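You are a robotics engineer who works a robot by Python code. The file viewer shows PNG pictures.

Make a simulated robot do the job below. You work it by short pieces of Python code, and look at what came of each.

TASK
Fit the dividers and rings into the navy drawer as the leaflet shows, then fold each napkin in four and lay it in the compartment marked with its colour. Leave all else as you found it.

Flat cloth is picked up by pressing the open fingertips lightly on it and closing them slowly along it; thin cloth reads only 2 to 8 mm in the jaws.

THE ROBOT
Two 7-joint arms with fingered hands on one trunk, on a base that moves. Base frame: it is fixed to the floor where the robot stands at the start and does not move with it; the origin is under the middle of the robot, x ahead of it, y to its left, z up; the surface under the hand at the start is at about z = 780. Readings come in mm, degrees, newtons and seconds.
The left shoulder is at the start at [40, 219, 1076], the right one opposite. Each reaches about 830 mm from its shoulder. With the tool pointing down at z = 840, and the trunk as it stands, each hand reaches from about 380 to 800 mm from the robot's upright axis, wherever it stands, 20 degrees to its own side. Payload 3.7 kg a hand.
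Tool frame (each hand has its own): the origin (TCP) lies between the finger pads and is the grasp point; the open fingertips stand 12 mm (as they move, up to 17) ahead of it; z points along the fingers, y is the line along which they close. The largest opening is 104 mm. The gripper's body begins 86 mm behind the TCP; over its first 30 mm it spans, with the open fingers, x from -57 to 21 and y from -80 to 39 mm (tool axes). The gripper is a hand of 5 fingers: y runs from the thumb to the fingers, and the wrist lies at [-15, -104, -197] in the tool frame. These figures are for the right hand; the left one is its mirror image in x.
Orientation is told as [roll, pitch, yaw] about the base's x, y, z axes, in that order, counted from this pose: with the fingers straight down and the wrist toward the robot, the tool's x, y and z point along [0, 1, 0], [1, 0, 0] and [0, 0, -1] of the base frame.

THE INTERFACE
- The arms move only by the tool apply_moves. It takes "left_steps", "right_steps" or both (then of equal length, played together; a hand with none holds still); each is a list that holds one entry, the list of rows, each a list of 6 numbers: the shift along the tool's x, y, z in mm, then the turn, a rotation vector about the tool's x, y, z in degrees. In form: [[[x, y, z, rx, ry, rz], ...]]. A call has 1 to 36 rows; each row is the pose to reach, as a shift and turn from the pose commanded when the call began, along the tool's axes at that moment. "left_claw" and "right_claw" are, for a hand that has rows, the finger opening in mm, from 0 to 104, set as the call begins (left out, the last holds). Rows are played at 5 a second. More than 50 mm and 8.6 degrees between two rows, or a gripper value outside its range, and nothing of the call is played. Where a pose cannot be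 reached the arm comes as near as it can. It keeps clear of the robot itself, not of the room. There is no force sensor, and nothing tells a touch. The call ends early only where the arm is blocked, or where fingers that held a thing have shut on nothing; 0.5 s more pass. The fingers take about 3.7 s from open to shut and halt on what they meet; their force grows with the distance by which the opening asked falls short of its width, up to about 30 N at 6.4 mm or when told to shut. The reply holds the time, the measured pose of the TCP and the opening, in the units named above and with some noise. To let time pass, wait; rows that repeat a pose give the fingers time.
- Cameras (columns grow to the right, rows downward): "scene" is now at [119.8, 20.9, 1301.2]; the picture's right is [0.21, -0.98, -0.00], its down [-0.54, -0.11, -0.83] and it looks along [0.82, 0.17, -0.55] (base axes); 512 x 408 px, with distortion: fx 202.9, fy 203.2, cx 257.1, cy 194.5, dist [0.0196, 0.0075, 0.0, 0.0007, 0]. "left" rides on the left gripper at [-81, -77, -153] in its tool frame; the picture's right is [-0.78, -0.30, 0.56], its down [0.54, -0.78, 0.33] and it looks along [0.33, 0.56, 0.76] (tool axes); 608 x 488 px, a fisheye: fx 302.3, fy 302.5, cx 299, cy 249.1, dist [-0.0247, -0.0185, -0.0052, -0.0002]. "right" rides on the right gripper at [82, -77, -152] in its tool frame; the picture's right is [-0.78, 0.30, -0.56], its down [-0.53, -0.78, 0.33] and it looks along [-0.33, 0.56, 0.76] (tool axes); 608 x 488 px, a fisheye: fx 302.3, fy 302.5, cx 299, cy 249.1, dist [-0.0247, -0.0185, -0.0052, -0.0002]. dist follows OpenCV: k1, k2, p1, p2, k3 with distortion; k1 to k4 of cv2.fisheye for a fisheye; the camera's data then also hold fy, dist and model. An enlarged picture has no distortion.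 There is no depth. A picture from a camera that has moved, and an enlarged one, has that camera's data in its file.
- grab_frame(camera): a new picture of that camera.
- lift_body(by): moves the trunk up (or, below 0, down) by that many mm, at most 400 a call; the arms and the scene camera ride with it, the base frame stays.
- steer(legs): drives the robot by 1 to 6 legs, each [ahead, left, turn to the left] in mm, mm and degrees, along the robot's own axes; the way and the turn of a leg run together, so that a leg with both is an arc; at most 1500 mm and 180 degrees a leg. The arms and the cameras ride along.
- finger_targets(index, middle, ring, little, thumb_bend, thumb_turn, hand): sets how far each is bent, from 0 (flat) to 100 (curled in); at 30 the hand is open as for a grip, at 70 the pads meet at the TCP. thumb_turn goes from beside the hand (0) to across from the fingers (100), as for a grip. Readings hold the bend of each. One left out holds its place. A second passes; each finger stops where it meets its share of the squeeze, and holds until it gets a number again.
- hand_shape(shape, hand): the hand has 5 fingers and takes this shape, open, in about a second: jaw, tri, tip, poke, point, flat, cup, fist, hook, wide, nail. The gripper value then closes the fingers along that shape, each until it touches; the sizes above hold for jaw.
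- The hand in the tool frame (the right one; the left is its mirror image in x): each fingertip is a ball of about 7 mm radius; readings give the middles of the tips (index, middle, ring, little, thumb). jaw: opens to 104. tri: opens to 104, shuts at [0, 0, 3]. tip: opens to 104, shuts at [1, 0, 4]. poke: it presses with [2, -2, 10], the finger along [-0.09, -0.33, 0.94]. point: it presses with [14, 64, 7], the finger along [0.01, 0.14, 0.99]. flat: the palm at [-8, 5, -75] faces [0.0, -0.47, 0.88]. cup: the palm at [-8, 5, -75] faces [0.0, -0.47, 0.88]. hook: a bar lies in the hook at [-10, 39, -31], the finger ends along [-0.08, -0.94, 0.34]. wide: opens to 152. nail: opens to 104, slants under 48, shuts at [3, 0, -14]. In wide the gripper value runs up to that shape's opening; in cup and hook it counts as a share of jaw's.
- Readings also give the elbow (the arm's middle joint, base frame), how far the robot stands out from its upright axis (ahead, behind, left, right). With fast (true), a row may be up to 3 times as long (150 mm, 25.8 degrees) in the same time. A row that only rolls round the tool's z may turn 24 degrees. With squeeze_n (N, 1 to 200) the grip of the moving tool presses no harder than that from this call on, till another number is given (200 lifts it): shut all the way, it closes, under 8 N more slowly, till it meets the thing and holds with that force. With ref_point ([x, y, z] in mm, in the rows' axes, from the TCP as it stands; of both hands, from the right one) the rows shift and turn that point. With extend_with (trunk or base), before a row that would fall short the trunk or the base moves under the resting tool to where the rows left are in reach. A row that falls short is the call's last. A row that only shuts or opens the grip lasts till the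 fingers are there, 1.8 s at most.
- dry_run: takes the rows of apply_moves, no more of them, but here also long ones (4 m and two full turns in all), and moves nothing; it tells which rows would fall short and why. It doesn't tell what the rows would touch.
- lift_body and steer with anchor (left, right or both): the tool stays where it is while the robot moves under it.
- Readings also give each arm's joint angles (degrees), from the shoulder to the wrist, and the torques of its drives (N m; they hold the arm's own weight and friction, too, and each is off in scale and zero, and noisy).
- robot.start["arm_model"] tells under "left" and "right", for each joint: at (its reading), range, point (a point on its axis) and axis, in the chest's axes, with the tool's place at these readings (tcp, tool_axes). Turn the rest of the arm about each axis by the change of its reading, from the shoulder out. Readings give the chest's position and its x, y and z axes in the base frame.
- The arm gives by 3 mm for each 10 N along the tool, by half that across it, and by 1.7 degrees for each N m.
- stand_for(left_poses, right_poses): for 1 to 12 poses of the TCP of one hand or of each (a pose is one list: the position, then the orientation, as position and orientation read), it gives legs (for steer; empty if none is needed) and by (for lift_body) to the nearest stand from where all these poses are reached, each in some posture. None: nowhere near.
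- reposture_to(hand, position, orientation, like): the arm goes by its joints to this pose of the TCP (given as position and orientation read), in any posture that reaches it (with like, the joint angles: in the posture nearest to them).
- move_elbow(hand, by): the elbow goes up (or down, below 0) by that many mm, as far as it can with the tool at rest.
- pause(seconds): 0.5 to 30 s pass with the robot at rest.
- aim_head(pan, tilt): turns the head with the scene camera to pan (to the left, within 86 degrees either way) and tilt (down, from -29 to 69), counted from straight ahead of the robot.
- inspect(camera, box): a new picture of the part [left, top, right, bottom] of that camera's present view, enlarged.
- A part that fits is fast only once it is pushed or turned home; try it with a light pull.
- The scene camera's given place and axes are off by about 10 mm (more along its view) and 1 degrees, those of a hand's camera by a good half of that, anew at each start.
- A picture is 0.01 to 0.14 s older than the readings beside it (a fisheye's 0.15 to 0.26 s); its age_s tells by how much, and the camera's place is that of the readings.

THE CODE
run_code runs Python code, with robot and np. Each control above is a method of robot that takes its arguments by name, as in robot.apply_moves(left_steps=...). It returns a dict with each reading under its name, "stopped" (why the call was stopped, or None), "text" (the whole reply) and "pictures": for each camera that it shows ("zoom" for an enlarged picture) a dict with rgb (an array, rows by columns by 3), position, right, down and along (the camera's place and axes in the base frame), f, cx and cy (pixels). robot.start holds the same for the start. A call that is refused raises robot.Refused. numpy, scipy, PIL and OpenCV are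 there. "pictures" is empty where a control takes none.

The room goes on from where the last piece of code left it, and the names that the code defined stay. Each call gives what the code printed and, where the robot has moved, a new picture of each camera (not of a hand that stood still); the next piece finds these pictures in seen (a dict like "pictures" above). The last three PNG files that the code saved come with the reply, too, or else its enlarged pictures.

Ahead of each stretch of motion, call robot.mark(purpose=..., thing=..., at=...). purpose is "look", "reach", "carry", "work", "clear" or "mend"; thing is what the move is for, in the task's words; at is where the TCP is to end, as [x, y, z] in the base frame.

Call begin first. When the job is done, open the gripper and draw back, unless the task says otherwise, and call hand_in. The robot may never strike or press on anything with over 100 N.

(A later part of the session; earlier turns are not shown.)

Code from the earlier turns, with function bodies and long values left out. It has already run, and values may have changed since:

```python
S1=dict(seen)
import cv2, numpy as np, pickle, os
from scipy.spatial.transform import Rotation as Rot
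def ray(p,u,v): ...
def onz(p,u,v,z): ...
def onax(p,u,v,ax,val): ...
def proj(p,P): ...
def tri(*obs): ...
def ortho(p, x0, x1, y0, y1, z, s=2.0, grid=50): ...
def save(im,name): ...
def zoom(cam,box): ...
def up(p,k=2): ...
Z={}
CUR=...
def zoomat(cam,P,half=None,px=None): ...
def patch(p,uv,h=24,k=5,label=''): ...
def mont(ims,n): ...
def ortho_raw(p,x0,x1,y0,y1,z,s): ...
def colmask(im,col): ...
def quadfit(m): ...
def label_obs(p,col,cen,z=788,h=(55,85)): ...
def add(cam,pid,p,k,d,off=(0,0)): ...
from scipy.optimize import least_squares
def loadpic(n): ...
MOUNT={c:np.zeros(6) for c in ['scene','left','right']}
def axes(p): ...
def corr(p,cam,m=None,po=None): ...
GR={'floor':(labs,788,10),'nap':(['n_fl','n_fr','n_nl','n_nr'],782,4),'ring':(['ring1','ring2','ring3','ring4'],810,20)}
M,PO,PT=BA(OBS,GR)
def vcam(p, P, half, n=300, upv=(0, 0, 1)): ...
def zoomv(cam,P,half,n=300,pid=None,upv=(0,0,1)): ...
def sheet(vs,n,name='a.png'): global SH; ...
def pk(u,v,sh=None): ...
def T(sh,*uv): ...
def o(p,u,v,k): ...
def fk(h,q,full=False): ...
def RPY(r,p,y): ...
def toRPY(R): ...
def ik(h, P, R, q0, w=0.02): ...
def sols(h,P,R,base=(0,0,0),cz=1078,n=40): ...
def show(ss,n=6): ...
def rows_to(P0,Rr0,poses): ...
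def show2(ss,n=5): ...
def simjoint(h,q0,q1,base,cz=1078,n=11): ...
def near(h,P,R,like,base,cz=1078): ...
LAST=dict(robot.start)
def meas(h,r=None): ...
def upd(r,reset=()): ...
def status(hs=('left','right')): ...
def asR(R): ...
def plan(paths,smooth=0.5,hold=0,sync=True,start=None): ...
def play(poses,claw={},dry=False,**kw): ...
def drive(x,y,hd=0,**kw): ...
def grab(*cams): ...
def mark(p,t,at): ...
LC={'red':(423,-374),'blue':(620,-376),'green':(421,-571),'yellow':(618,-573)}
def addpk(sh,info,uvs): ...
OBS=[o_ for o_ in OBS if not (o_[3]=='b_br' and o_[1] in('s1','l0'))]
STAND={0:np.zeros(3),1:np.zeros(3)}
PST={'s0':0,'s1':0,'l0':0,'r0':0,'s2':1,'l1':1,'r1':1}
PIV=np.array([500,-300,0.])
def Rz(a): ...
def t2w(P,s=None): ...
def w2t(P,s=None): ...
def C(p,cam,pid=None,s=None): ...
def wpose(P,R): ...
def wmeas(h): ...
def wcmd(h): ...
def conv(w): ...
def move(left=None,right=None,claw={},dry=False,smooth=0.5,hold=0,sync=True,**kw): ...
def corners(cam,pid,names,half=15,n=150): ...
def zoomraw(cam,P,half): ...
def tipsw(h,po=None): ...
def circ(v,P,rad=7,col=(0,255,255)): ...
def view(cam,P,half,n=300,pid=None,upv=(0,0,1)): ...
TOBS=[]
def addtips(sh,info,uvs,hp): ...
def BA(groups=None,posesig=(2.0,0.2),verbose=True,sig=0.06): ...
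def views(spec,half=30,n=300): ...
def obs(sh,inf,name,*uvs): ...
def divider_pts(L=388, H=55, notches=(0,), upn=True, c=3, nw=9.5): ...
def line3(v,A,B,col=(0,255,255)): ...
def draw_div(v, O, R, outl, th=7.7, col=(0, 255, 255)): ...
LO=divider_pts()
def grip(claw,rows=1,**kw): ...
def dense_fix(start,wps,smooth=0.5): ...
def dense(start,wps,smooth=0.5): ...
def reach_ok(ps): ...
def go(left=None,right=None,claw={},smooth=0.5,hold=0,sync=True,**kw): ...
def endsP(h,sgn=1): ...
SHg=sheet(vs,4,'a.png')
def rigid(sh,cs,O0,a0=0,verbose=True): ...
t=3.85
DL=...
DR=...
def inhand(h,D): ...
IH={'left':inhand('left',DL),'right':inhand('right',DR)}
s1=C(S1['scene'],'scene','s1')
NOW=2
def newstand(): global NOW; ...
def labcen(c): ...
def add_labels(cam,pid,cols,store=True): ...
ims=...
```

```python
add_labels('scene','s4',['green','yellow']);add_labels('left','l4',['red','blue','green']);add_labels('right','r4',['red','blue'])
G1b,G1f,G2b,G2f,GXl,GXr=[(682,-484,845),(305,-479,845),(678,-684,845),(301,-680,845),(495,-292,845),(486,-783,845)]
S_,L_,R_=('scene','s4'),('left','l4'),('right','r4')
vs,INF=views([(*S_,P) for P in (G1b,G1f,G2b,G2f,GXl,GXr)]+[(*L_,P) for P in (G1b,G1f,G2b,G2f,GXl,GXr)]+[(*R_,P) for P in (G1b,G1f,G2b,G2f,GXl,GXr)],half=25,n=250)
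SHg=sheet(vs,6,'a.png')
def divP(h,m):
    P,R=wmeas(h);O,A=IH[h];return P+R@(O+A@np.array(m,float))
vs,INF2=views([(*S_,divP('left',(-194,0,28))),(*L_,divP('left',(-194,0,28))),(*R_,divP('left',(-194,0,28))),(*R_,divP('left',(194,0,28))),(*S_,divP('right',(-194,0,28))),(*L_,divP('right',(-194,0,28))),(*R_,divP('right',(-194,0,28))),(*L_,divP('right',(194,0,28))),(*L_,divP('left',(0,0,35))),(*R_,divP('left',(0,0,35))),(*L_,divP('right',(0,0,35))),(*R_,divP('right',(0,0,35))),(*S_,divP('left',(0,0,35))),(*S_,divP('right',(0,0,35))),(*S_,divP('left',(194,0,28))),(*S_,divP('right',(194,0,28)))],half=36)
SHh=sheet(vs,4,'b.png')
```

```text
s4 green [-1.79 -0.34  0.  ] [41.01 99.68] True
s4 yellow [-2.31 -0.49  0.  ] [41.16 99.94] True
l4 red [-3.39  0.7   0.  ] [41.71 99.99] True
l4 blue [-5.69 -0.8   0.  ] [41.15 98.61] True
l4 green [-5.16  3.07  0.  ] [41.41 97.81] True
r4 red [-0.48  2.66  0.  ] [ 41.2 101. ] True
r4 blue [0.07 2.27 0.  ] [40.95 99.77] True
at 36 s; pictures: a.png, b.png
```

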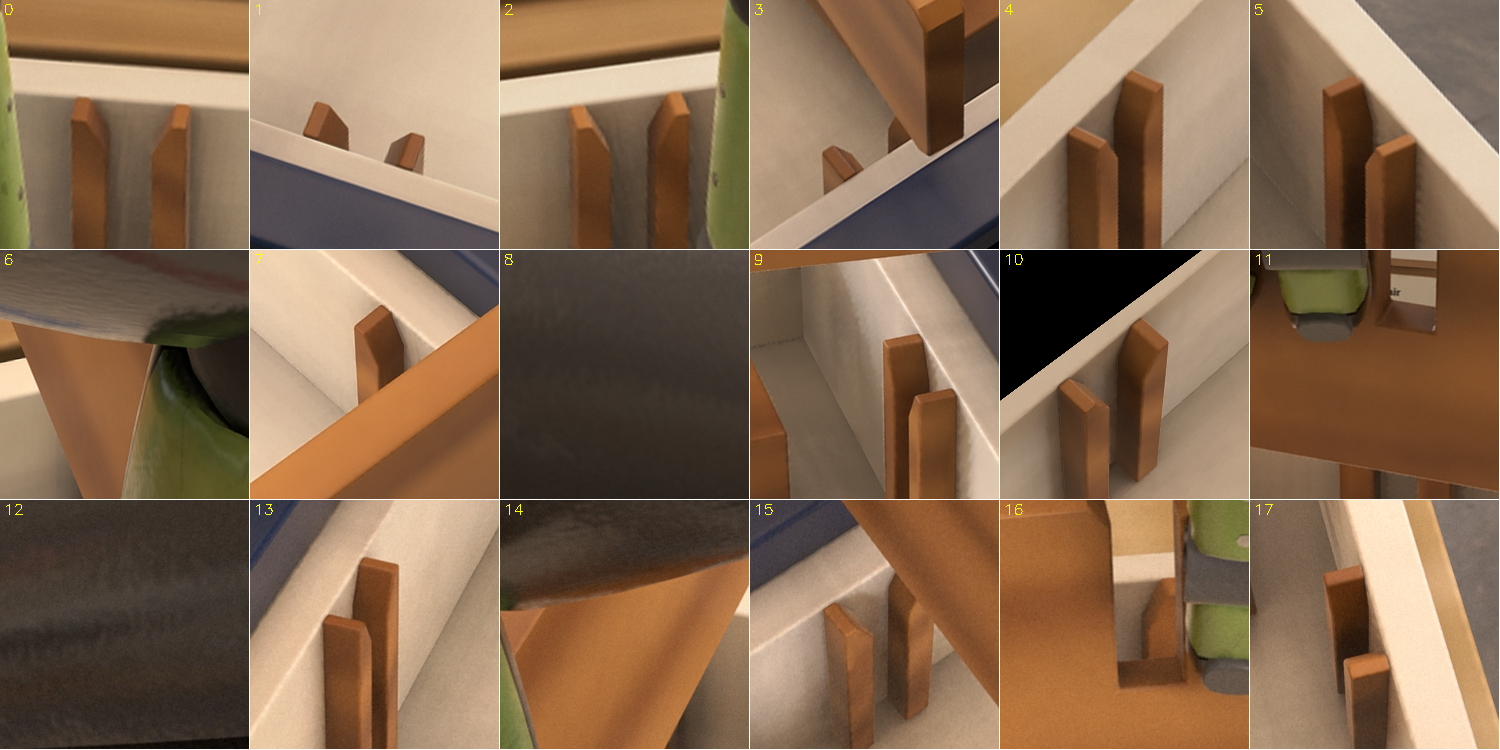

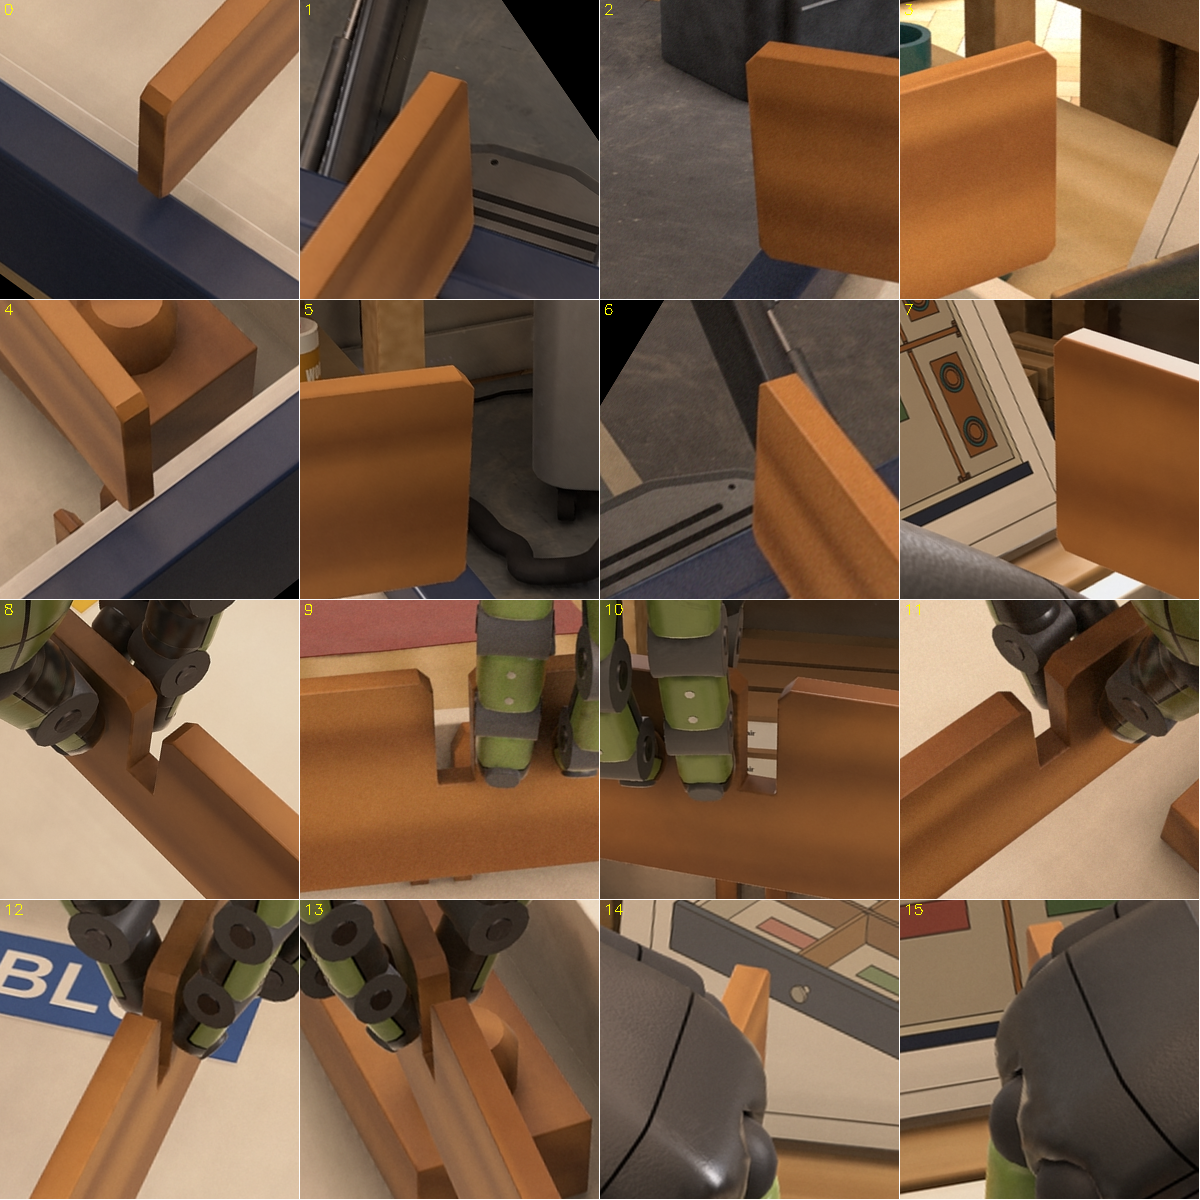

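```python
ROBS=[];OBJ={}
def robs(sh,inf,obj,cs):
    for uv,m in cs:
        v,u_,v_=pk(*uv,sh);i=[j for j,w in enumerate(sh[0]) if w is v][0];cam,pid,z=inf[i][:3]
        o_,d=ray(v,u_,v_);q=proj(C(z,cam,pid),o_+d*300);ROBS.append((cam,pid,z,q[0],q[1],obj,np.array(m,float)))
for nm,uvs in dict(g1bL=[(79,121)],g1bR=[(179,128)],g1fL=[(320,103),(396,568)],g1fR=[(418,135),(358,329),(360,625)],g2bL=[(582,128)],g2bR=[(681,115)],g2fL=[(828,149),(916,399)],g2fR=[(885,344),(853,632)],gxlN=[(1104,147),(1090,408)],gxlF=[(1160,91),(1164,345)],gxrF=[(1326,93),(1325,578)],gxrN=[(1378,152),(1348,664)]).items(): obs(SHg,INF,nm,*uvs)
robs(SHh,INF2,'DL4',[((140,103),(-194,t,52)),((166,118),(-194,-t,52)),((139,181),(-194,t,3)),((162,197),(-194,-t,3)),((467,85),(-194,t,52)),((473,226),(-194,t,3)),((747,63),(-194,-t,52)),((759,246),(-194,-t,3)),((1056,62),(194,-t,52)),((1055,245),(194,-t,3)),((153,793),(-4.75,t,26)),((129,764),(4.75,t,26)),((438,784),(-4.75,-t,26)),((475,781),(4.75,-t,26)),((158,1090),(-4.75,-t,26)),((734,966),(191,t,55)),((768,968),(191,-t,55))])
robs(SHh,INF2,'DR4',[((121,422),(-194,t,52)),((149,404),(-194,-t,52)),((128,510),(-194,t,3)),((153,496),(-194,-t,3)),((474,388),(-194,t,52)),((465,568),(-194,t,3)),((760,385),(-194,-t,52)),((753,525),(-194,-t,3)),((1055,346),(194,t,52)),((1057,532),(194,t,3)),((776,795),(-4.75,t,26)),((737,790),(4.75,t,26)),((1038,767),(-4.75,-t,26)),((1070,745),(4.75,-t,26)),((434,1085),(-4.75,t,26)),((1028,926),(191,t,55)),((1058,922),(191,-t,55))])
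OBJ['DL4']=np.array([*divP('left',(0,0,0)),3,-2,-4]);OBJ['DR4']=np.array([*divP('right',(0,0,0)),-3,0,-5])
GUI=['g1bL','g1bR','g1fL','g1fR','g2bL','g2bR','g2fL','g2fR','gxlN','gxlF','gxrF','gxrN'];GR['guide']=(GUI,849,10)
from scipy.sparse import lil_matrix
def BA(groups=None,posesig=(2.0,0.35),verbose=True,sig=0.06):
    groups=groups or GR;ing={n for g in groups.values() for n in g[0]}
    cams=['scene','left','right'];pids=sorted({o[1] for o in OBS+TOBS+ROBS}|{o[5] for o in TOBS});names=sorted({o[3] for o in OBS})
    cnt={n:len({o[1] for o in OBS if o[3]==n}) for n in names}
    names=[n for n in names if cnt[n]>=2 or n in ing];O=[o for o in OBS if o[3] in names];nO=len(O);nT=len(TOBS)
    A=[(o[0],o[1],o[2],o[4],o[5]) for o in O]+[o[:5] for o in TOBS]+[o[:5] for o in ROBS]
    Rs=np.array([axes(o[2]) for o in A]);Ts=np.array([o[2]['position'] for o in A])
    ds=np.array([axes(o[2]).T@ray(o[2],o[3],o[4])[1] for o in A])
    ci=np.array([cams.index(o[0]) for o in A]);pi=np.array([pids.index(o[1]) for o in A]);ni=np.array([names.index(o[3]) for o in O]);si=np.array([PST[o[1]] for o in A])
    hi=np.array([pids.index(o[5]) for o in TOBS]);tP=np.array([o[6] for o in TOBS]);tC=np.array([o[7] for o in TOBS])
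    ob=list(OBJ);oi=np.array([ob.index(o[5]) for o in ROBS]);oM=np.array([o[6] for o in ROBS]);ns=len(STAND);gk=list(groups)
    def init(n):
        if n in PT: return PT[n]
        q=[(C(o[2],o[0],o[1]),o[4],o[5]) for o in O if o[3]==n]
        return tri(*q)[0] if cnt[n]>1 else onz(*q[0],[g[1] for g in groups.values() if n in g[0]][0])
    x0=np.concatenate([np.concatenate([MOUNT[c] for c in cams]),np.ravel([PO.get(p,np.zeros(6)) for p in pids]),np.ravel([init(n) for n in names]),np.ravel([STAND[i] for i in range(ns)]),np.ravel([OBJ[k] for k in ob]),[groups[g][1] for g in gk]])
    psg=np.array([[0.7]*3+[0.07]*3 if p[0]=='s' else [posesig[0]]*3+[posesig[1]]*3 for p in pids])
    def un(x):
        a=18;b=a+6*len(pids);c=b+3*len(names);d=c+3*ns;e=d+6*len(ob)
        return x[:a].reshape(3,6),x[a:b].reshape(-1,6),x[b:c].reshape(-1,3),x[c:d].reshape(-1,3),x[d:e].reshape(-1,6),x[e:]
    mv=lambda R,v:np.einsum('nij,nj->ni',R,v)
    def rr(x):
        M,Po,X,S,B,G=un(x);RP=Rot.from_rotvec(np.radians(Po[:,3:])).as_matrix()
        Rm=Rot.from_rotvec(np.radians(M[:,3:])).as_matrix()[ci];Rp=RP[pi]
        RS=Rot.from_rotvec(np.radians(S[:,2:3])*np.array([0,0,1.])).as_matrix()[si]
        d=mv(RS,mv(Rp,mv(Rs,mv(Rm,ds))));o=Ts+mv(Rs,M[ci,:3])+Po[pi,:3]
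        o=mv(RS,o-PIV)+PIV+S[si]*[1,1,0]
        XT=mv(RS[nO:nO+nT],tC+mv(RP[hi],tP-tC)+Po[hi,:3]-PIV)+PIV+S[si[nO:nO+nT]]*[1,1,0]
        XR=B[oi,:3]+mv(Rot.from_euler('xyz',B[:,3:],degrees=True).as_matrix()[oi],oM)
        v=np.concatenate([X[ni],XT,XR])-o;L=np.linalg.norm(v,axis=1,keepdims=True)
        return np.degrees(np.cross(v/L,d)),L
    gi=[[names.index(n) for n in groups[g][0] if n in names] for g in gk];mm=np.array([0.4]*nO+[1.0]*nT+[0.5]*len(ROBS))[:,None]
    def f(x):
        M,Po,X,S,B,G=un(x);e,L=rr(x)
        r=[(e/np.hypot(sig,np.degrees(mm/L))).ravel(),M[0]/np.array([7,7,12,.7,.7,.7]),(M[1:]/np.array([4,4,6,.45,.45,.45])).ravel(),(Po/psg).ravel(),S[0]/0.01,(S[1:]/np.array([20,20,2.])).ravel()]
        for j,g in enumerate(gk):
            r.append((X[gi[j],2]-G[j])/0.4);r.append([(G[j]-groups[g][1])/groups[g][2]])
        return np.concatenate(r)
    x=x0.copy()
    for it in range(6):
        r0=f(x);w=(1+(r0/2)**2)**-0.25;J=np.stack([(f(x+1e-4*e)-r0)/1e-4 for e in np.eye(len(x))],1)*w[:,None]
        dx=np.linalg.solve(J.T@J+1e-6*np.eye(len(x)),-J.T@(w*r0));x+=dx
        if np.abs(dx).max()<0.03:break
    M,Po,X,S,B,G=un(x);e,L=rr(x)
    MOUNT.update(zip(cams,M));PO.update(zip(pids,Po));PT.update(zip(names,X));STAND.update(enumerate(S));OBJ.update(zip(ob,B))
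    if verbose:
        print('chi2',round(float((f(x)**2).sum()),1),'n',len(A));print('mounts',M);print('groups',{g:round(float(v),1) for g,v in zip(gk,G)});print('stands',S[-2:])
        for p_,v in zip(pids,Po):
            if PST[p_]==NOW: print(' ',p_,v)
        for j,(o,ee,l) in enumerate(zip(A,e,L)):
            if np.radians(np.linalg.norm(ee))*l[0]>2.0: print('  resid',o[1],O[j][3] if j<nO else 'tip' if j<nO+nT else ROBS[j-nO-nT][5:],round(float(np.radians(np.linalg.norm(ee))*l[0]),1),'mm')
BA()
for n in GUI:print(n,PT[n])
print(OBJ)
```

```text
g1fL [ 304.57 -467.31  850.27] [0.9, 0.9]
g1fR [ 303.4  -487.24  850.68] [1.3, 1.4, 1.3]
g2fL [ 298.93 -666.61  849.29] [1.9, 1.9]
g2fR [ 298.75 -685.    847.64] [1.8, 1.8]
gxlN [ 483.66 -294.14  849.28] [0.4, 0.4]
gxlF [ 504.01 -294.25  848.52] [0.2, 0.2]
gxrF [ 495.64 -776.38  850.07] [1.1, 1.1]
gxrN [ 477.35 -776.39  848.67] [1.4, 1.4]
chi2 149.8 n 292
mounts [[ 1.73 -2.1   0.51 -0.8   0.41  0.83]
 [-4.14 -4.11  1.45  0.67  0.04  0.12]
 [ 8.29  0.01 -1.87  0.15  0.02  0.04]]
groups {'floor': 786.7, 'nap': 778.9, 'ring': 808.8, 'guide': 848.0}
stands [[ 1.48 -0.47  0.06]
 [ 2.55 -1.31  0.07]]
  l4 [ 0.15  1.42 -0.15 -0.33 -0.61  0.39]
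  r4 [-0.64 -1.56 -0.81 -0.16 -0.06 -0.1 ]
  s4 [ 0.06  0.01  0.25  0.01 -0.   -0.01]
g1bL [ 680.92 -476.2   847.97]
g1bR [ 680.66 -496.22  847.97]
g1fL [ 306.39 -468.73  847.91]
g1fR [ 305.9  -489.42  848.1 ]
g2bL [ 677.52 -675.81  847.97]
g2bR [ 676.87 -695.99  847.97]
g2fL [ 302.92 -669.71  847.96]
g2fR [ 302.65 -689.4   848.01]
gxlN [ 486.95 -294.05  847.97]
gxlF [ 507.14 -294.36  847.94]
gxrF [ 498.34 -779.55  847.97]
gxrN [ 479.45 -779.19  847.91]
{'DL4': array([ 472.32, -441.5 ,  884.17,    3.15,   -2.64,   -4.13]), 'DR4': array([ 469.97, -697.09,  883.91,   -2.69,   -1.98,   -5.73])}
at 36 s; pictures: none, as the robot has not moved
```

```python
def objT(x): return np.array(x[:3]),Rot.from_euler('xyz',x[3:],degrees=True).as_matrix()
def hand_for(h,cur,tgt):
    # world hand pose that takes the held object from pose cur to pose tgt
    P,R=wmeas(h);(O,A),(O2,A2)=objT(cur),objT(tgt);D=A2@A.T
    return O2+D@(P-O),D@R
T1=[493.7,-482.6,856,0,0,-1.03];T2=[490.3,-682.7,856,0,0,-1.0]
HL=hand_for('left',OBJ['DL4'],T1);HR=hand_for('right',OBJ['DR4'],T2)
print(HL[0],toRPY(HL[1]),HR[0],toRPY(HR[1]))
IH={'left':inhand('left',objT(OBJ['DL4'])),'right':inhand('right',objT(OBJ['DR4']))}
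mark('carry','long dividers',HL[0])
go(left=[(HL[0]+[0,0,15],HL[1],14,2),(HL[0],None,10)],right=[(HR[0]+[0,0,15],HR[1],14,2),(HR[0],None,10)]);status()
```

```text
[ 511.21 -486.26  895.31] [ -3.05  -2.77 -87.24] [ 508.78 -679.35  896.9 ] [ 1.97 -2.69 89.2 ]
t 38.2 base [10.2, -538.8, 0.1] chest [8.8, -539.6, 1077.8]
left [508.6, -486.4, 894.8] [-2.9, -2.6, -87.2] open 0.0 q [95.0, 33.9, -96.2, 83.7, 124.0, -58.7, -45.7] elbow [322.0, -161.1, 1098.0] cmd [ 508.42 -484.97  895.31]
right [506.0, -679.0, 896.9] [1.8, -2.7, 89.1] open 0.5 q [90.6, 44.1, -88.9, 84.4, 122.8, -67.7, -54.6] elbow [287.1, -966.1, 1079.0] cmd [ 505.75 -678.05  896.9 ]
at 38 s; pictures: scene, right, left
```

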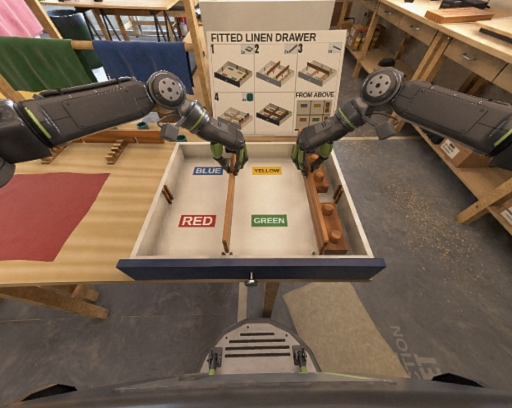

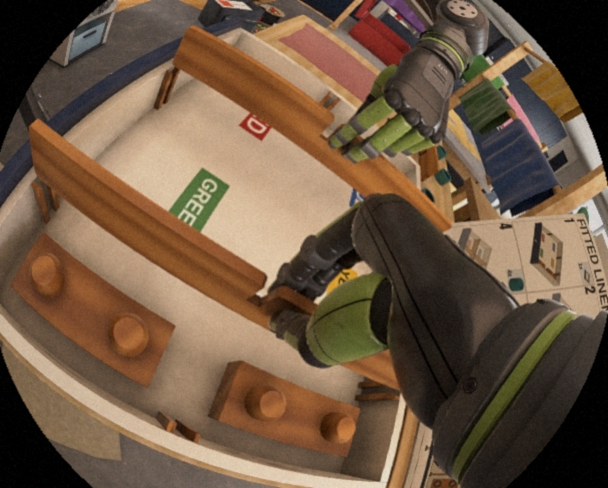

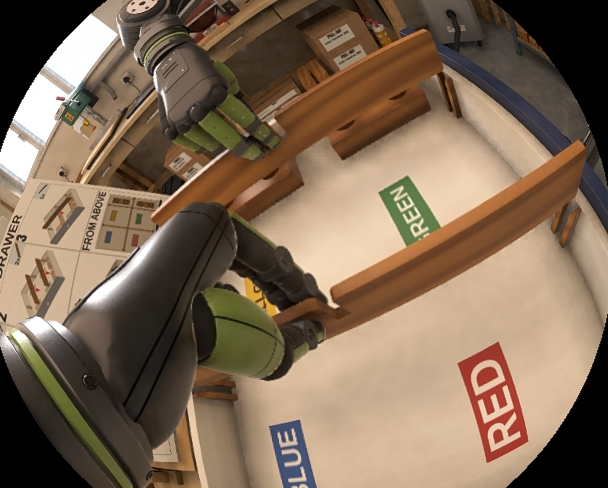

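```python
grab('scene','left','right')
PO['l5']=PO['l4'].copy();PO['r5']=PO['r4'].copy();PO['s5']=np.zeros(6);S_,L_,R_=('scene','s5'),('left','l5'),('right','r5')
def tP(T,m): O,A=objT(T);return O+A@np.array(m,float)
spec=[(*S_,tP(T1,(-194,0,15))),(*L_,tP(T1,(-194,0,15))),(*R_,tP(T1,(-194,0,15))),(*R_,tP(T1,(194,0,15))),(*S_,tP(T2,(-194,0,15))),(*L_,tP(T2,(-194,0,15))),(*R_,tP(T2,(-194,0,15))),(*L_,tP(T2,(194,0,15))),(*L_,tP(T1,(194,0,0))),(*R_,tP(T2,(194,0,0))),(*S_,tP(T1,(194,0,30))),(*S_,tP(T2,(194,0,30)))]
vs,INF=views(spec,half=42,n=350)
def marks(v,names,col=(255,255,0)):
    for n in names:
        if (PT[n]-v['position'])@v['along']>10:
            uv=proj(v,PT[n])
            if np.abs(uv).max()<1e4: cv2.drawMarker(v['rgb'],(int(round(uv[0])),int(round(uv[1]))),col,cv2.MARKER_CROSS,7,1)
for v in vs:
    for T_ in(T1,T2): draw_div(v,*objT(T_),LO)
    marks(v,GUI)
SHh=sheet(vs,4,'a.png')
```

```text
at 38 s; pictures: a.png
```

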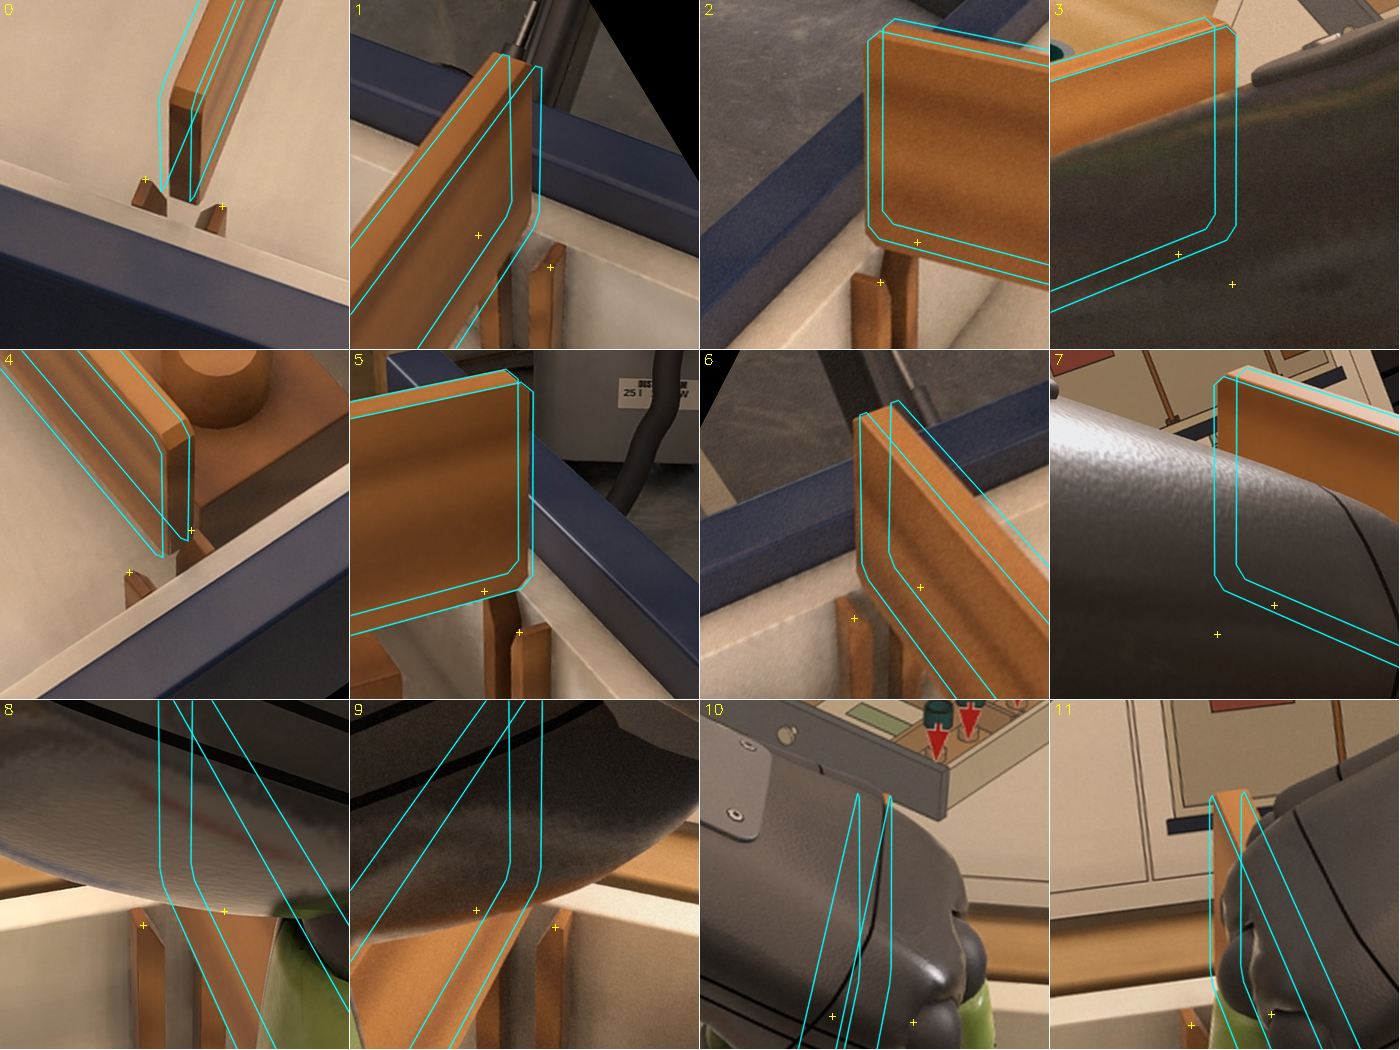

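```python
def jac(h):
    q=LAST[h+'_joint angles'];p,A,pts,axs=fk(h,q,True);Rc=np.array(LAST['chest axes']).T
    return np.concatenate([(Rc@np.cross(axs,p-pts).T)/1000,Rc@axs.T])
def tq(h,n=4):
    return np.mean([robot.grab_frame(camera='scene').get(h+'_joint torques',LAST[h+'_joint torques']) for i in range(n)],0)
def force(h,t0,t1=None):
    t1=np.array(LAST[h+'_joint torques']) if t1 is None else t1
    J=jac(h)[:3];return -np.linalg.lstsq(J.T,t1-np.array(t0),rcond=None)[0]
print(robot.grab_frame(camera='scene').keys())
TQ0={h:np.array(LAST[h+'_joint torques']) for h in('left','right')}
PL,RL=wcmd('left');PR,RR=wcmd('right')
PL=PL+[0,1.3,0];RL=Rz(-0.35)@RL;PR=PR+[0,0.8,0];RR=Rz(-0.1)@RR
mark('work','long dividers',PL+[0,0,-69])
go(left=[(PL+[0,0,-4],RL,4),(PL+[0,0,-22],None,6),(PL+[0,0,-56],None,10)],right=[(PR+[0,0,-4],RR,4),(PR+[0,0,-22],None,6),(PR+[0,0,-56],None,10)]);status()
for h in TQ0: print(h,force(h,TQ0[h]),LAST[h+'_joint torques'],TQ0[h])
```

```text
dict_keys(['stopped', 'text', 'taken', 'pictures'])
t 41.1 base [10.2, -538.9, -0.0] chest [8.7, -539.8, 1080.5]
left [508.4, -484.6, 839.1] [-3.0, -2.7, -87.8] open 0.0 q [88.8, 33.6, -97.4, 82.7, 121.8, -54.6, -49.9] elbow [324.1, -163.3, 1069.9] cmd [ 508.42 -483.67  839.31]
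right [506.5, -678.2, 840.7] [1.8, -2.8, 89.1] open 0.2 q [83.9, 43.6, -89.4, 83.6, 120.1, -63.0, -58.2] elbow [287.1, -964.0, 1053.0] cmd [ 505.75 -677.25  840.9 ]
left [ 0.94 -4.26 -0.51] [16.45, 2.48, 7.21, -0.86, 0.29, 0.15, 0.08] [16.61  0.5   7.83 -0.38  0.52  0.66  0.16]
right [ 1.68  2.3  -1.16] [16.11, 0.64, 6.84, 0.54, 0.47, 0.11, -0.08] [15.99 -0.48  7.01  0.31  0.62  0.35 -0.07]
at 41 s; pictures: scene, right, left
```

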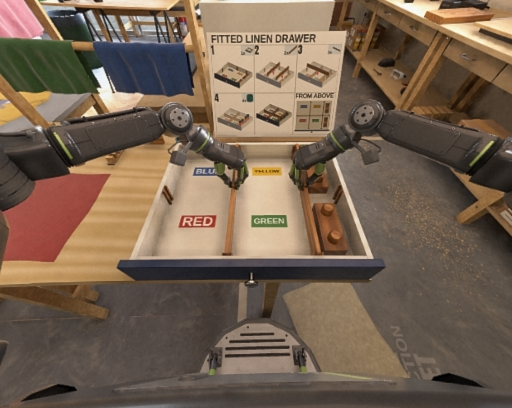

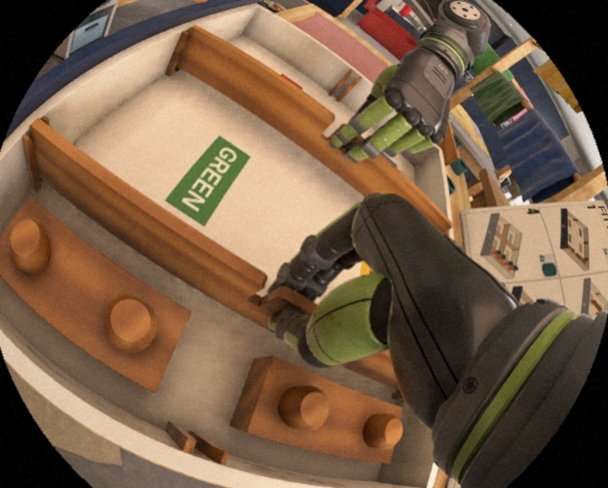

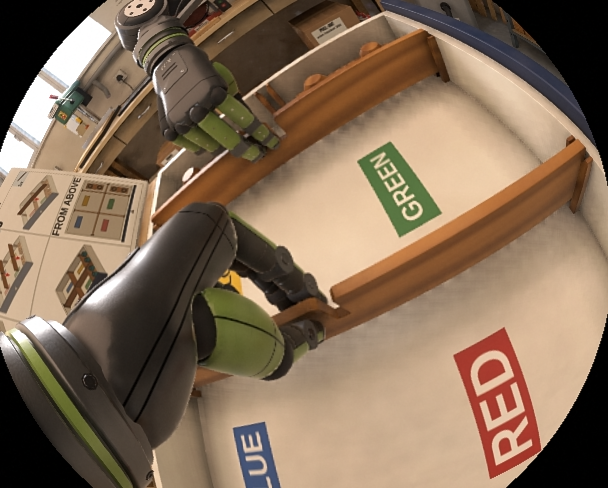

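```python
TQ0={h:np.array(LAST[h+'_joint torques']) for h in('left','right')}
go(left=[(PL+[0,0,-67],None,6),(PL+[0,0,-74],None,2.5)],right=[(PR+[0,0,-67],None,6),(PR+[0,0,-74],None,2.5)]);status()
for h in TQ0: print(h,force(h,TQ0[h]),LAST[h+'_fingertips'])
def chk(Ts,spec,half=42,n=350,cols=4,outl=None,name='a.png'):
    grab('scene','left','right')
    vs,inf=views(spec,half=half,n=n)
    for v in vs:
        for T_,o_ in Ts: draw_div(v,*objT(T_),o_)
        marks(v,GUI)
    return sheet(vs,cols,name),inf
T1[2]=T2[2]=786.7
spec=[(*S_,tP(T1,(-194,0,40))),(*L_,tP(T1,(-194,0,30))),(*R_,tP(T1,(-194,0,30))),(*R_,tP(T1,(194,0,30))),(*S_,tP(T2,(-194,0,40))),(*L_,tP(T2,(-194,0,30))),(*R_,tP(T2,(-194,0,30))),(*L_,tP(T2,(194,0,30))),(*L_,tP(T1,(0,0,30))),(*R_,tP(T2,(0,0,30))),(*S_,tP(T1,(194,0,30))),(*S_,tP(T2,(194,0,30)))]
SHh,INF=chk([(T1,LO),(T2,LO)],spec)
```

```text
t 42.9 base [10.2, -538.8, 0.1] chest [7.1, -539.4, 1079.1]
left [507.9, -484.5, 825.8] [-2.9, -2.8, -87.8] open 0.0 q [88.4, 33.2, -99.1, 82.0, 122.8, -52.9, -51.5] elbow [325.0, -163.9, 1065.9] cmd [ 508.42 -483.67  821.31]
right [506.0, -678.1, 827.6] [1.5, -2.8, 88.9] open 0.0 q [83.4, 43.4, -91.0, 83.2, 120.5, -61.2, -59.5] elbow [288.1, -963.0, 1049.0] cmd [ 505.75 -677.25  822.9 ]
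left [-3.29  2.29  9.66] [[-8.6, 5.7, 4.5], [9.2, 6.0, 3.0], [25.4, -3.9, -66.8], [36.2, -5.1, -71.8], [-1.0, -11.2, 3.2]]
right [-0.05 -0.88  8.5 ] [[8.9, 4.9, 4.2], [-8.7, 4.7, 2.9], [-24.9, -4.3, -66.3], [-37.1, -6.3, -70.5], [-0.6, -11.1, 2.5]]
at 43 s; pictures: scene, right, left, a.png
```

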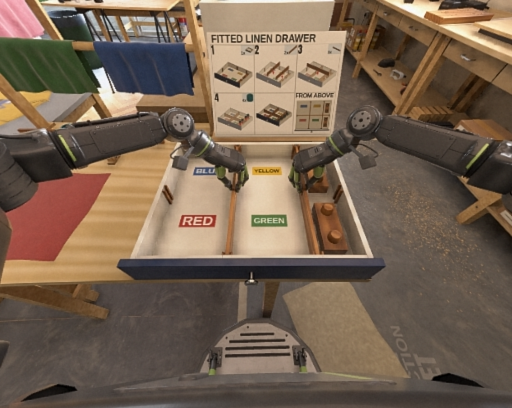

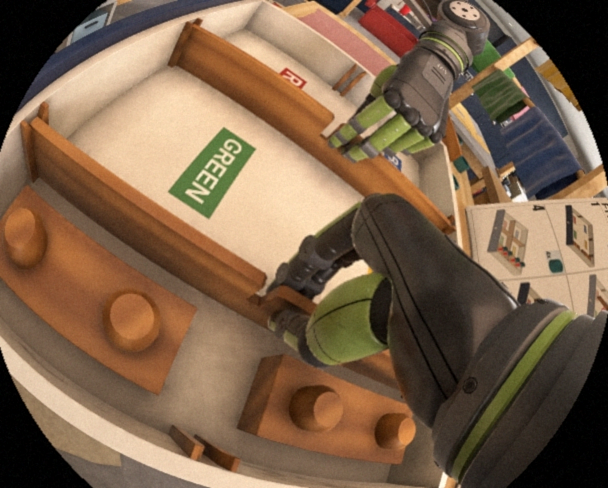

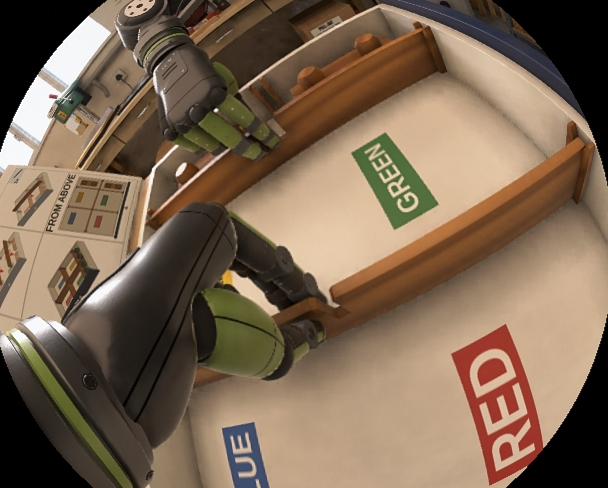

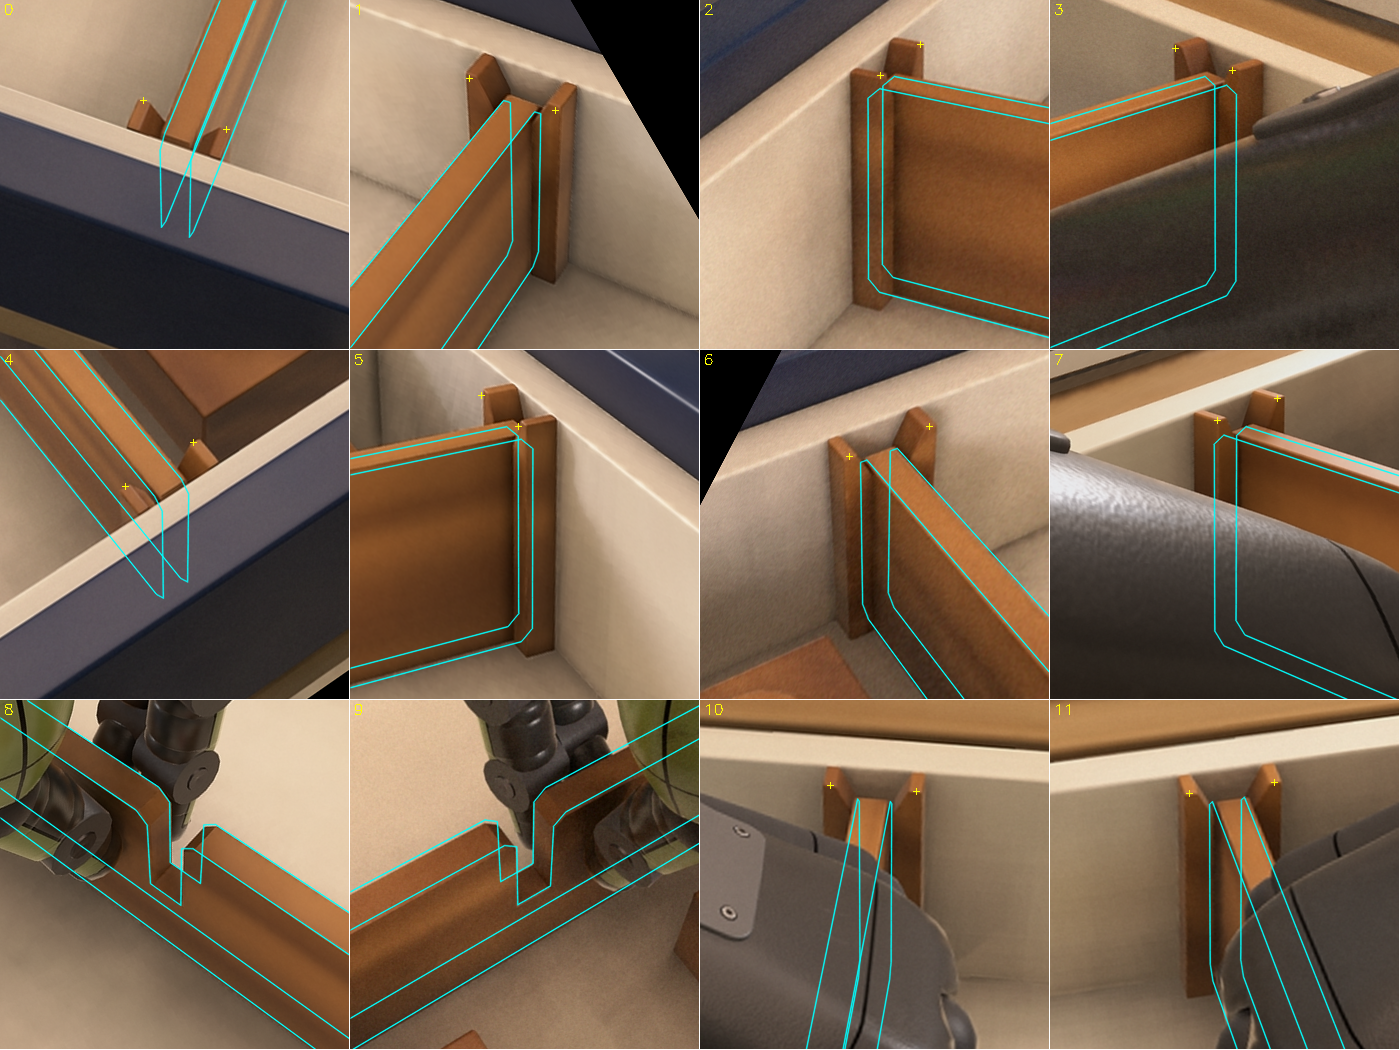

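```python
mark('work','long dividers',PL+[0,0,-66])
go(left=[(PL+[0,0,-66],None,3)],right=[(PR+[0,0,-66],None,3)]);status()
for h in TQ0: print(h,force(h,TQ0[h]),LAST[h+'_fingertips'])
SHh,INF=chk([(T1,LO),(T2,LO)],[spec[i] for i in (2,3,5,7)],half=30)
```

```text
t 44.2 base [10.2, -538.9, -0.0] chest [8.8, -539.8, 1078.8]
left [508.1, -484.4, 827.5] [-3.0, -2.6, -87.8] open 0.0 q [88.7, 33.3, -99.0, 82.4, 122.5, -53.2, -51.0] elbow [324.9, -163.9, 1068.3] cmd [ 508.42 -483.67  829.31]
right [506.4, -678.3, 830.7] [1.8, -2.7, 89.0] open 0.0 q [83.8, 43.5, -90.7, 83.6, 120.4, -61.8, -59.0] elbow [288.0, -964.1, 1050.1] cmd [ 505.75 -677.25  830.9 ]
left [-0.64 -1.26 -2.14] [[-8.6, 5.7, 4.5], [9.2, 6.0, 3.0], [25.4, -3.9, -66.8], [36.2, -5.1, -71.8], [-1.0, -11.2, 3.2]]
right [ 1.25  1.99 -1.65] [[8.9, 4.9, 4.2], [-8.7, 4.7, 2.9], [-24.9, -4.3, -66.3], [-37.1, -6.3, -70.5], [-0.6, -11.1, 2.5]]
at 44 s; pictures: scene, right, a.png
```

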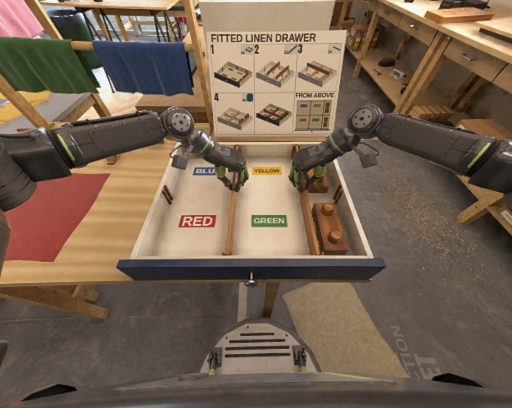

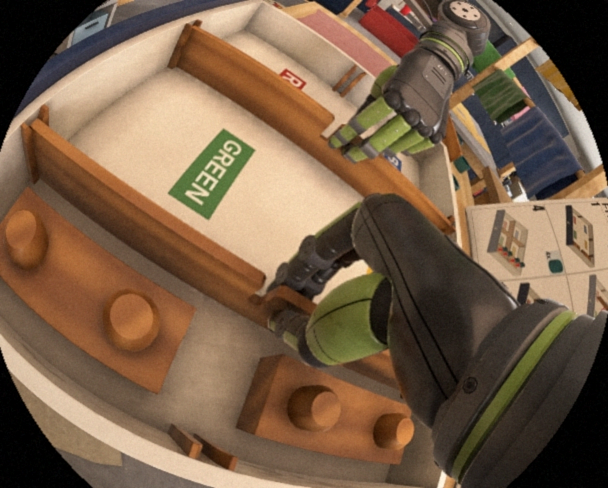

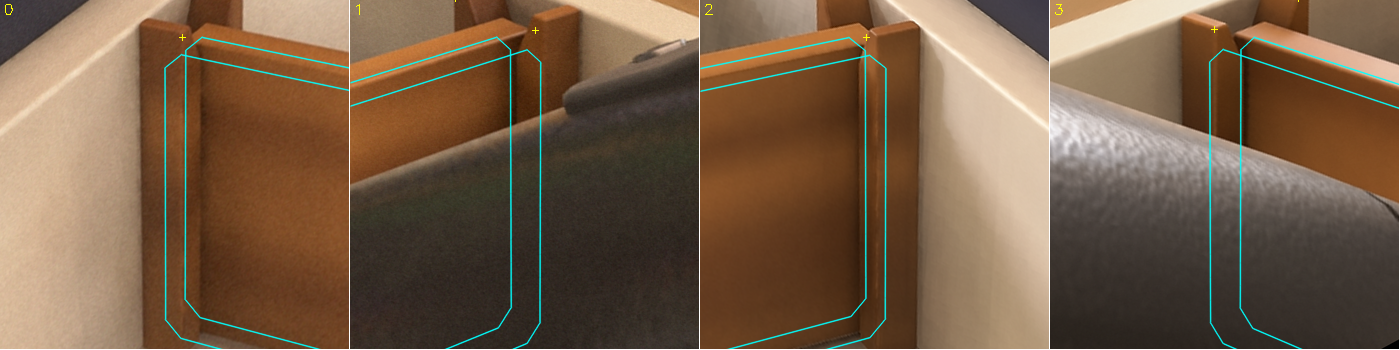

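```python
mark('work','long dividers',PL+[0,0,-70])
go(left=[(PL+[0,0,-79],None,3)],right=[(PR+[0,0,-79],None,3)],hold=1);status()
for h in TQ0: print(h,force(h,TQ0[h]),LAST[h+'_fingertips'])
SHh,INF=chk([],[(*R_,tP(T1,(-190,0,28))),(*L_,tP(T1,(-190,0,28))),(*L_,tP(T2,(-190,0,28))),(*R_,tP(T2,(-190,0,28))),(*R_,tP(T1,(190,0,50))),(*L_,tP(T2,(190,0,50)))],half=38,n=480,cols=3)
```

```text
NOTE left off by 9.3 [-0.12 -1.13  9.19]
NOTE right off by 8.8 [ 0.25 -0.85  8.8 ]
t 45.9 base [10.2, -538.8, 0.1] chest [6.4, -539.7, 1079.2]
left [508.3, -484.8, 825.5] [-2.6, -3.0, -87.7] open 0.0 q [87.9, 33.3, -98.6, 82.0, 122.2, -52.9, -51.4] elbow [324.9, -163.9, 1064.1] cmd [ 508.42 -483.67  816.31]
right [506.0, -678.1, 826.7] [1.4, -2.9, 88.9] open 0.0 q [82.9, 43.4, -90.4, 83.1, 120.2, -61.3, -59.5] elbow [288.1, -963.0, 1046.9] cmd [ 505.75 -677.25  817.9 ]
left [-0.38  2.35 14.88] [[-8.6, 5.7, 4.5], [9.2, 6.0, 3.0], [25.4, -3.9, -66.8], [36.2, -5.1, -71.8], [-1.0, -11.2, 3.2]]
right [-0.89 -2.46 14.99] [[8.9, 4.9, 4.2], [-8.7, 4.7, 2.9], [-24.9, -4.3, -66.3], [-37.1, -6.3, -70.5], [-0.6, -11.1, 2.5]]
at 46 s; pictures: scene, right, a.png
```

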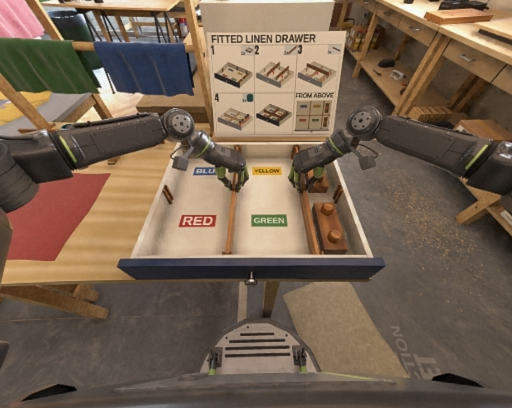

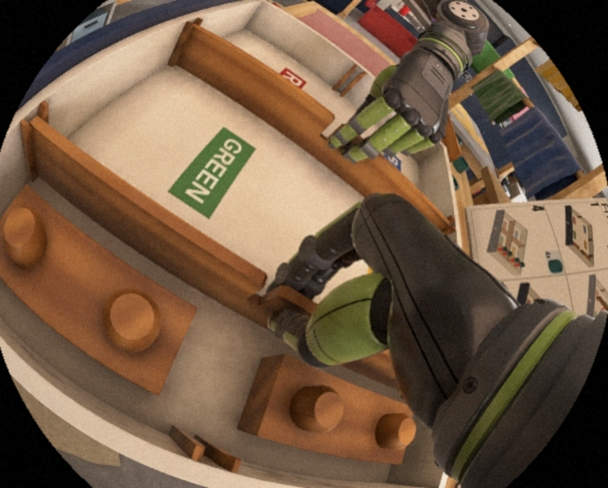

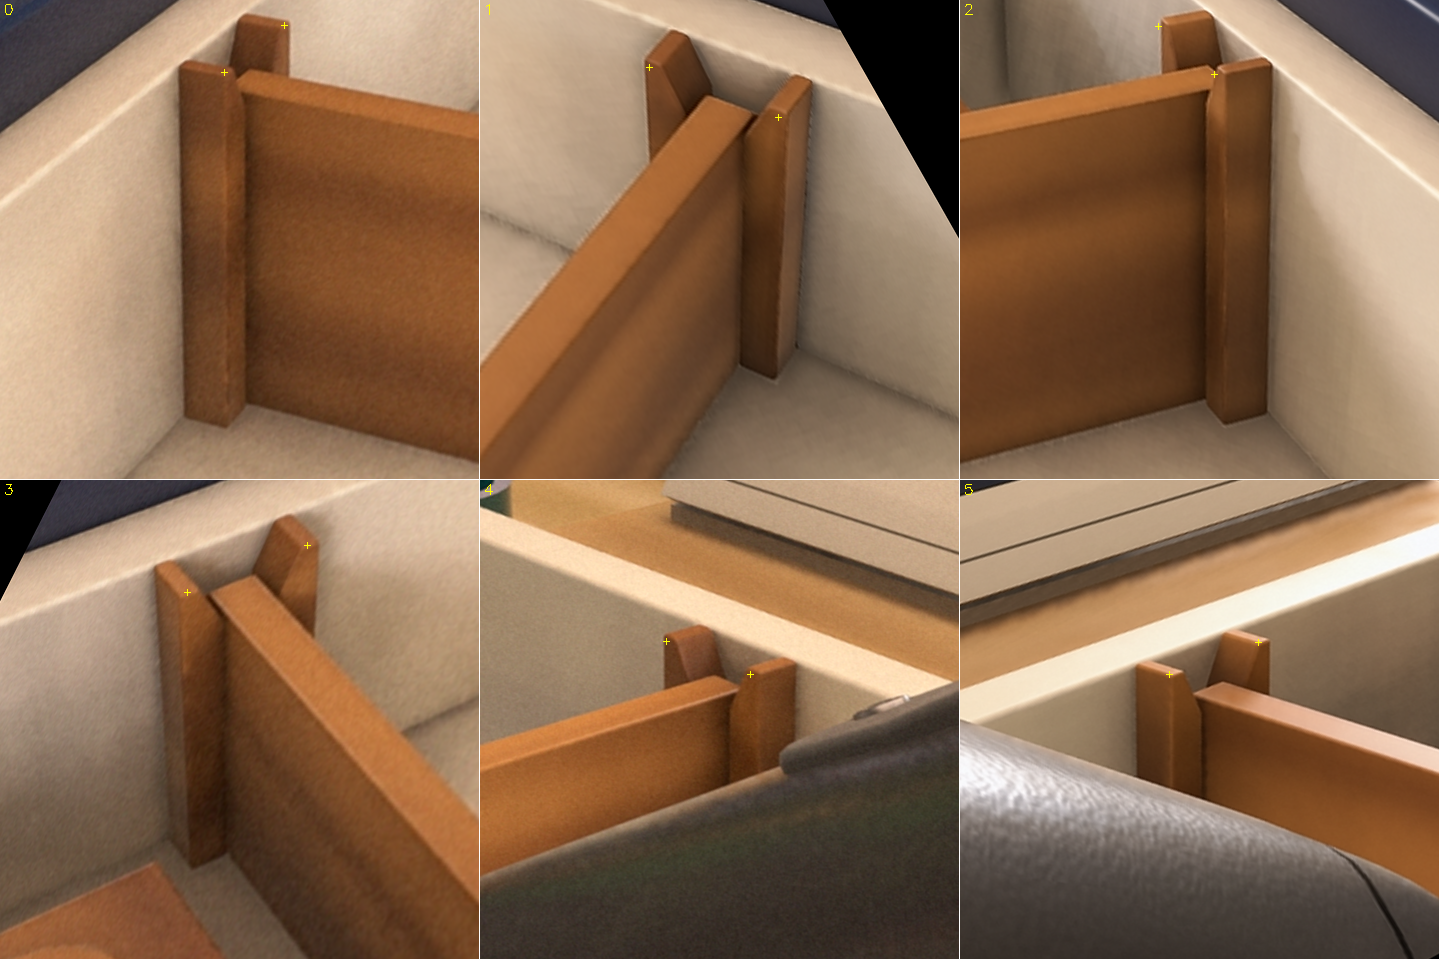

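```python
go(left=[(PL+[0,0,-66],None,4)],right=[(PR+[0,0,-66.5],None,4)]);status()
for h in TQ0: print(h,force(h,TQ0[h]))
SHh,INF=chk([],[(*R_,tP(T1,(-190,0,28))),(*L_,tP(T1,(-190,0,28))),(*L_,tP(T2,(-190,0,28))),(*R_,tP(T2,(-190,0,28))),(*R_,tP(T1,(190,0,50))),(*L_,tP(T2,(190,0,50)))],half=38,n=480,cols=3)
```

```text
t 47.3 base [10.2, -538.9, 0.1] chest [9.0, -539.8, 1079.0]
left [507.9, -484.5, 827.5] [-3.0, -2.6, -87.8] open 0.0 q [88.3, 33.4, -98.4, 82.4, 122.0, -53.5, -50.7] elbow [324.0, -164.0, 1066.0] cmd [ 508.42 -483.67  829.31]
right [505.9, -678.2, 829.6] [1.8, -2.7, 89.0] open 0.0 q [83.3, 43.5, -90.2, 83.5, 120.0, -61.9, -58.8] elbow [287.0, -964.0, 1049.1] cmd [ 505.75 -677.25  830.4 ]
left [ 1.19 -1.45 -2.9 ]
right [ 1.12  1.86 -0.96]
at 47 s; pictures: scene, a.png
```

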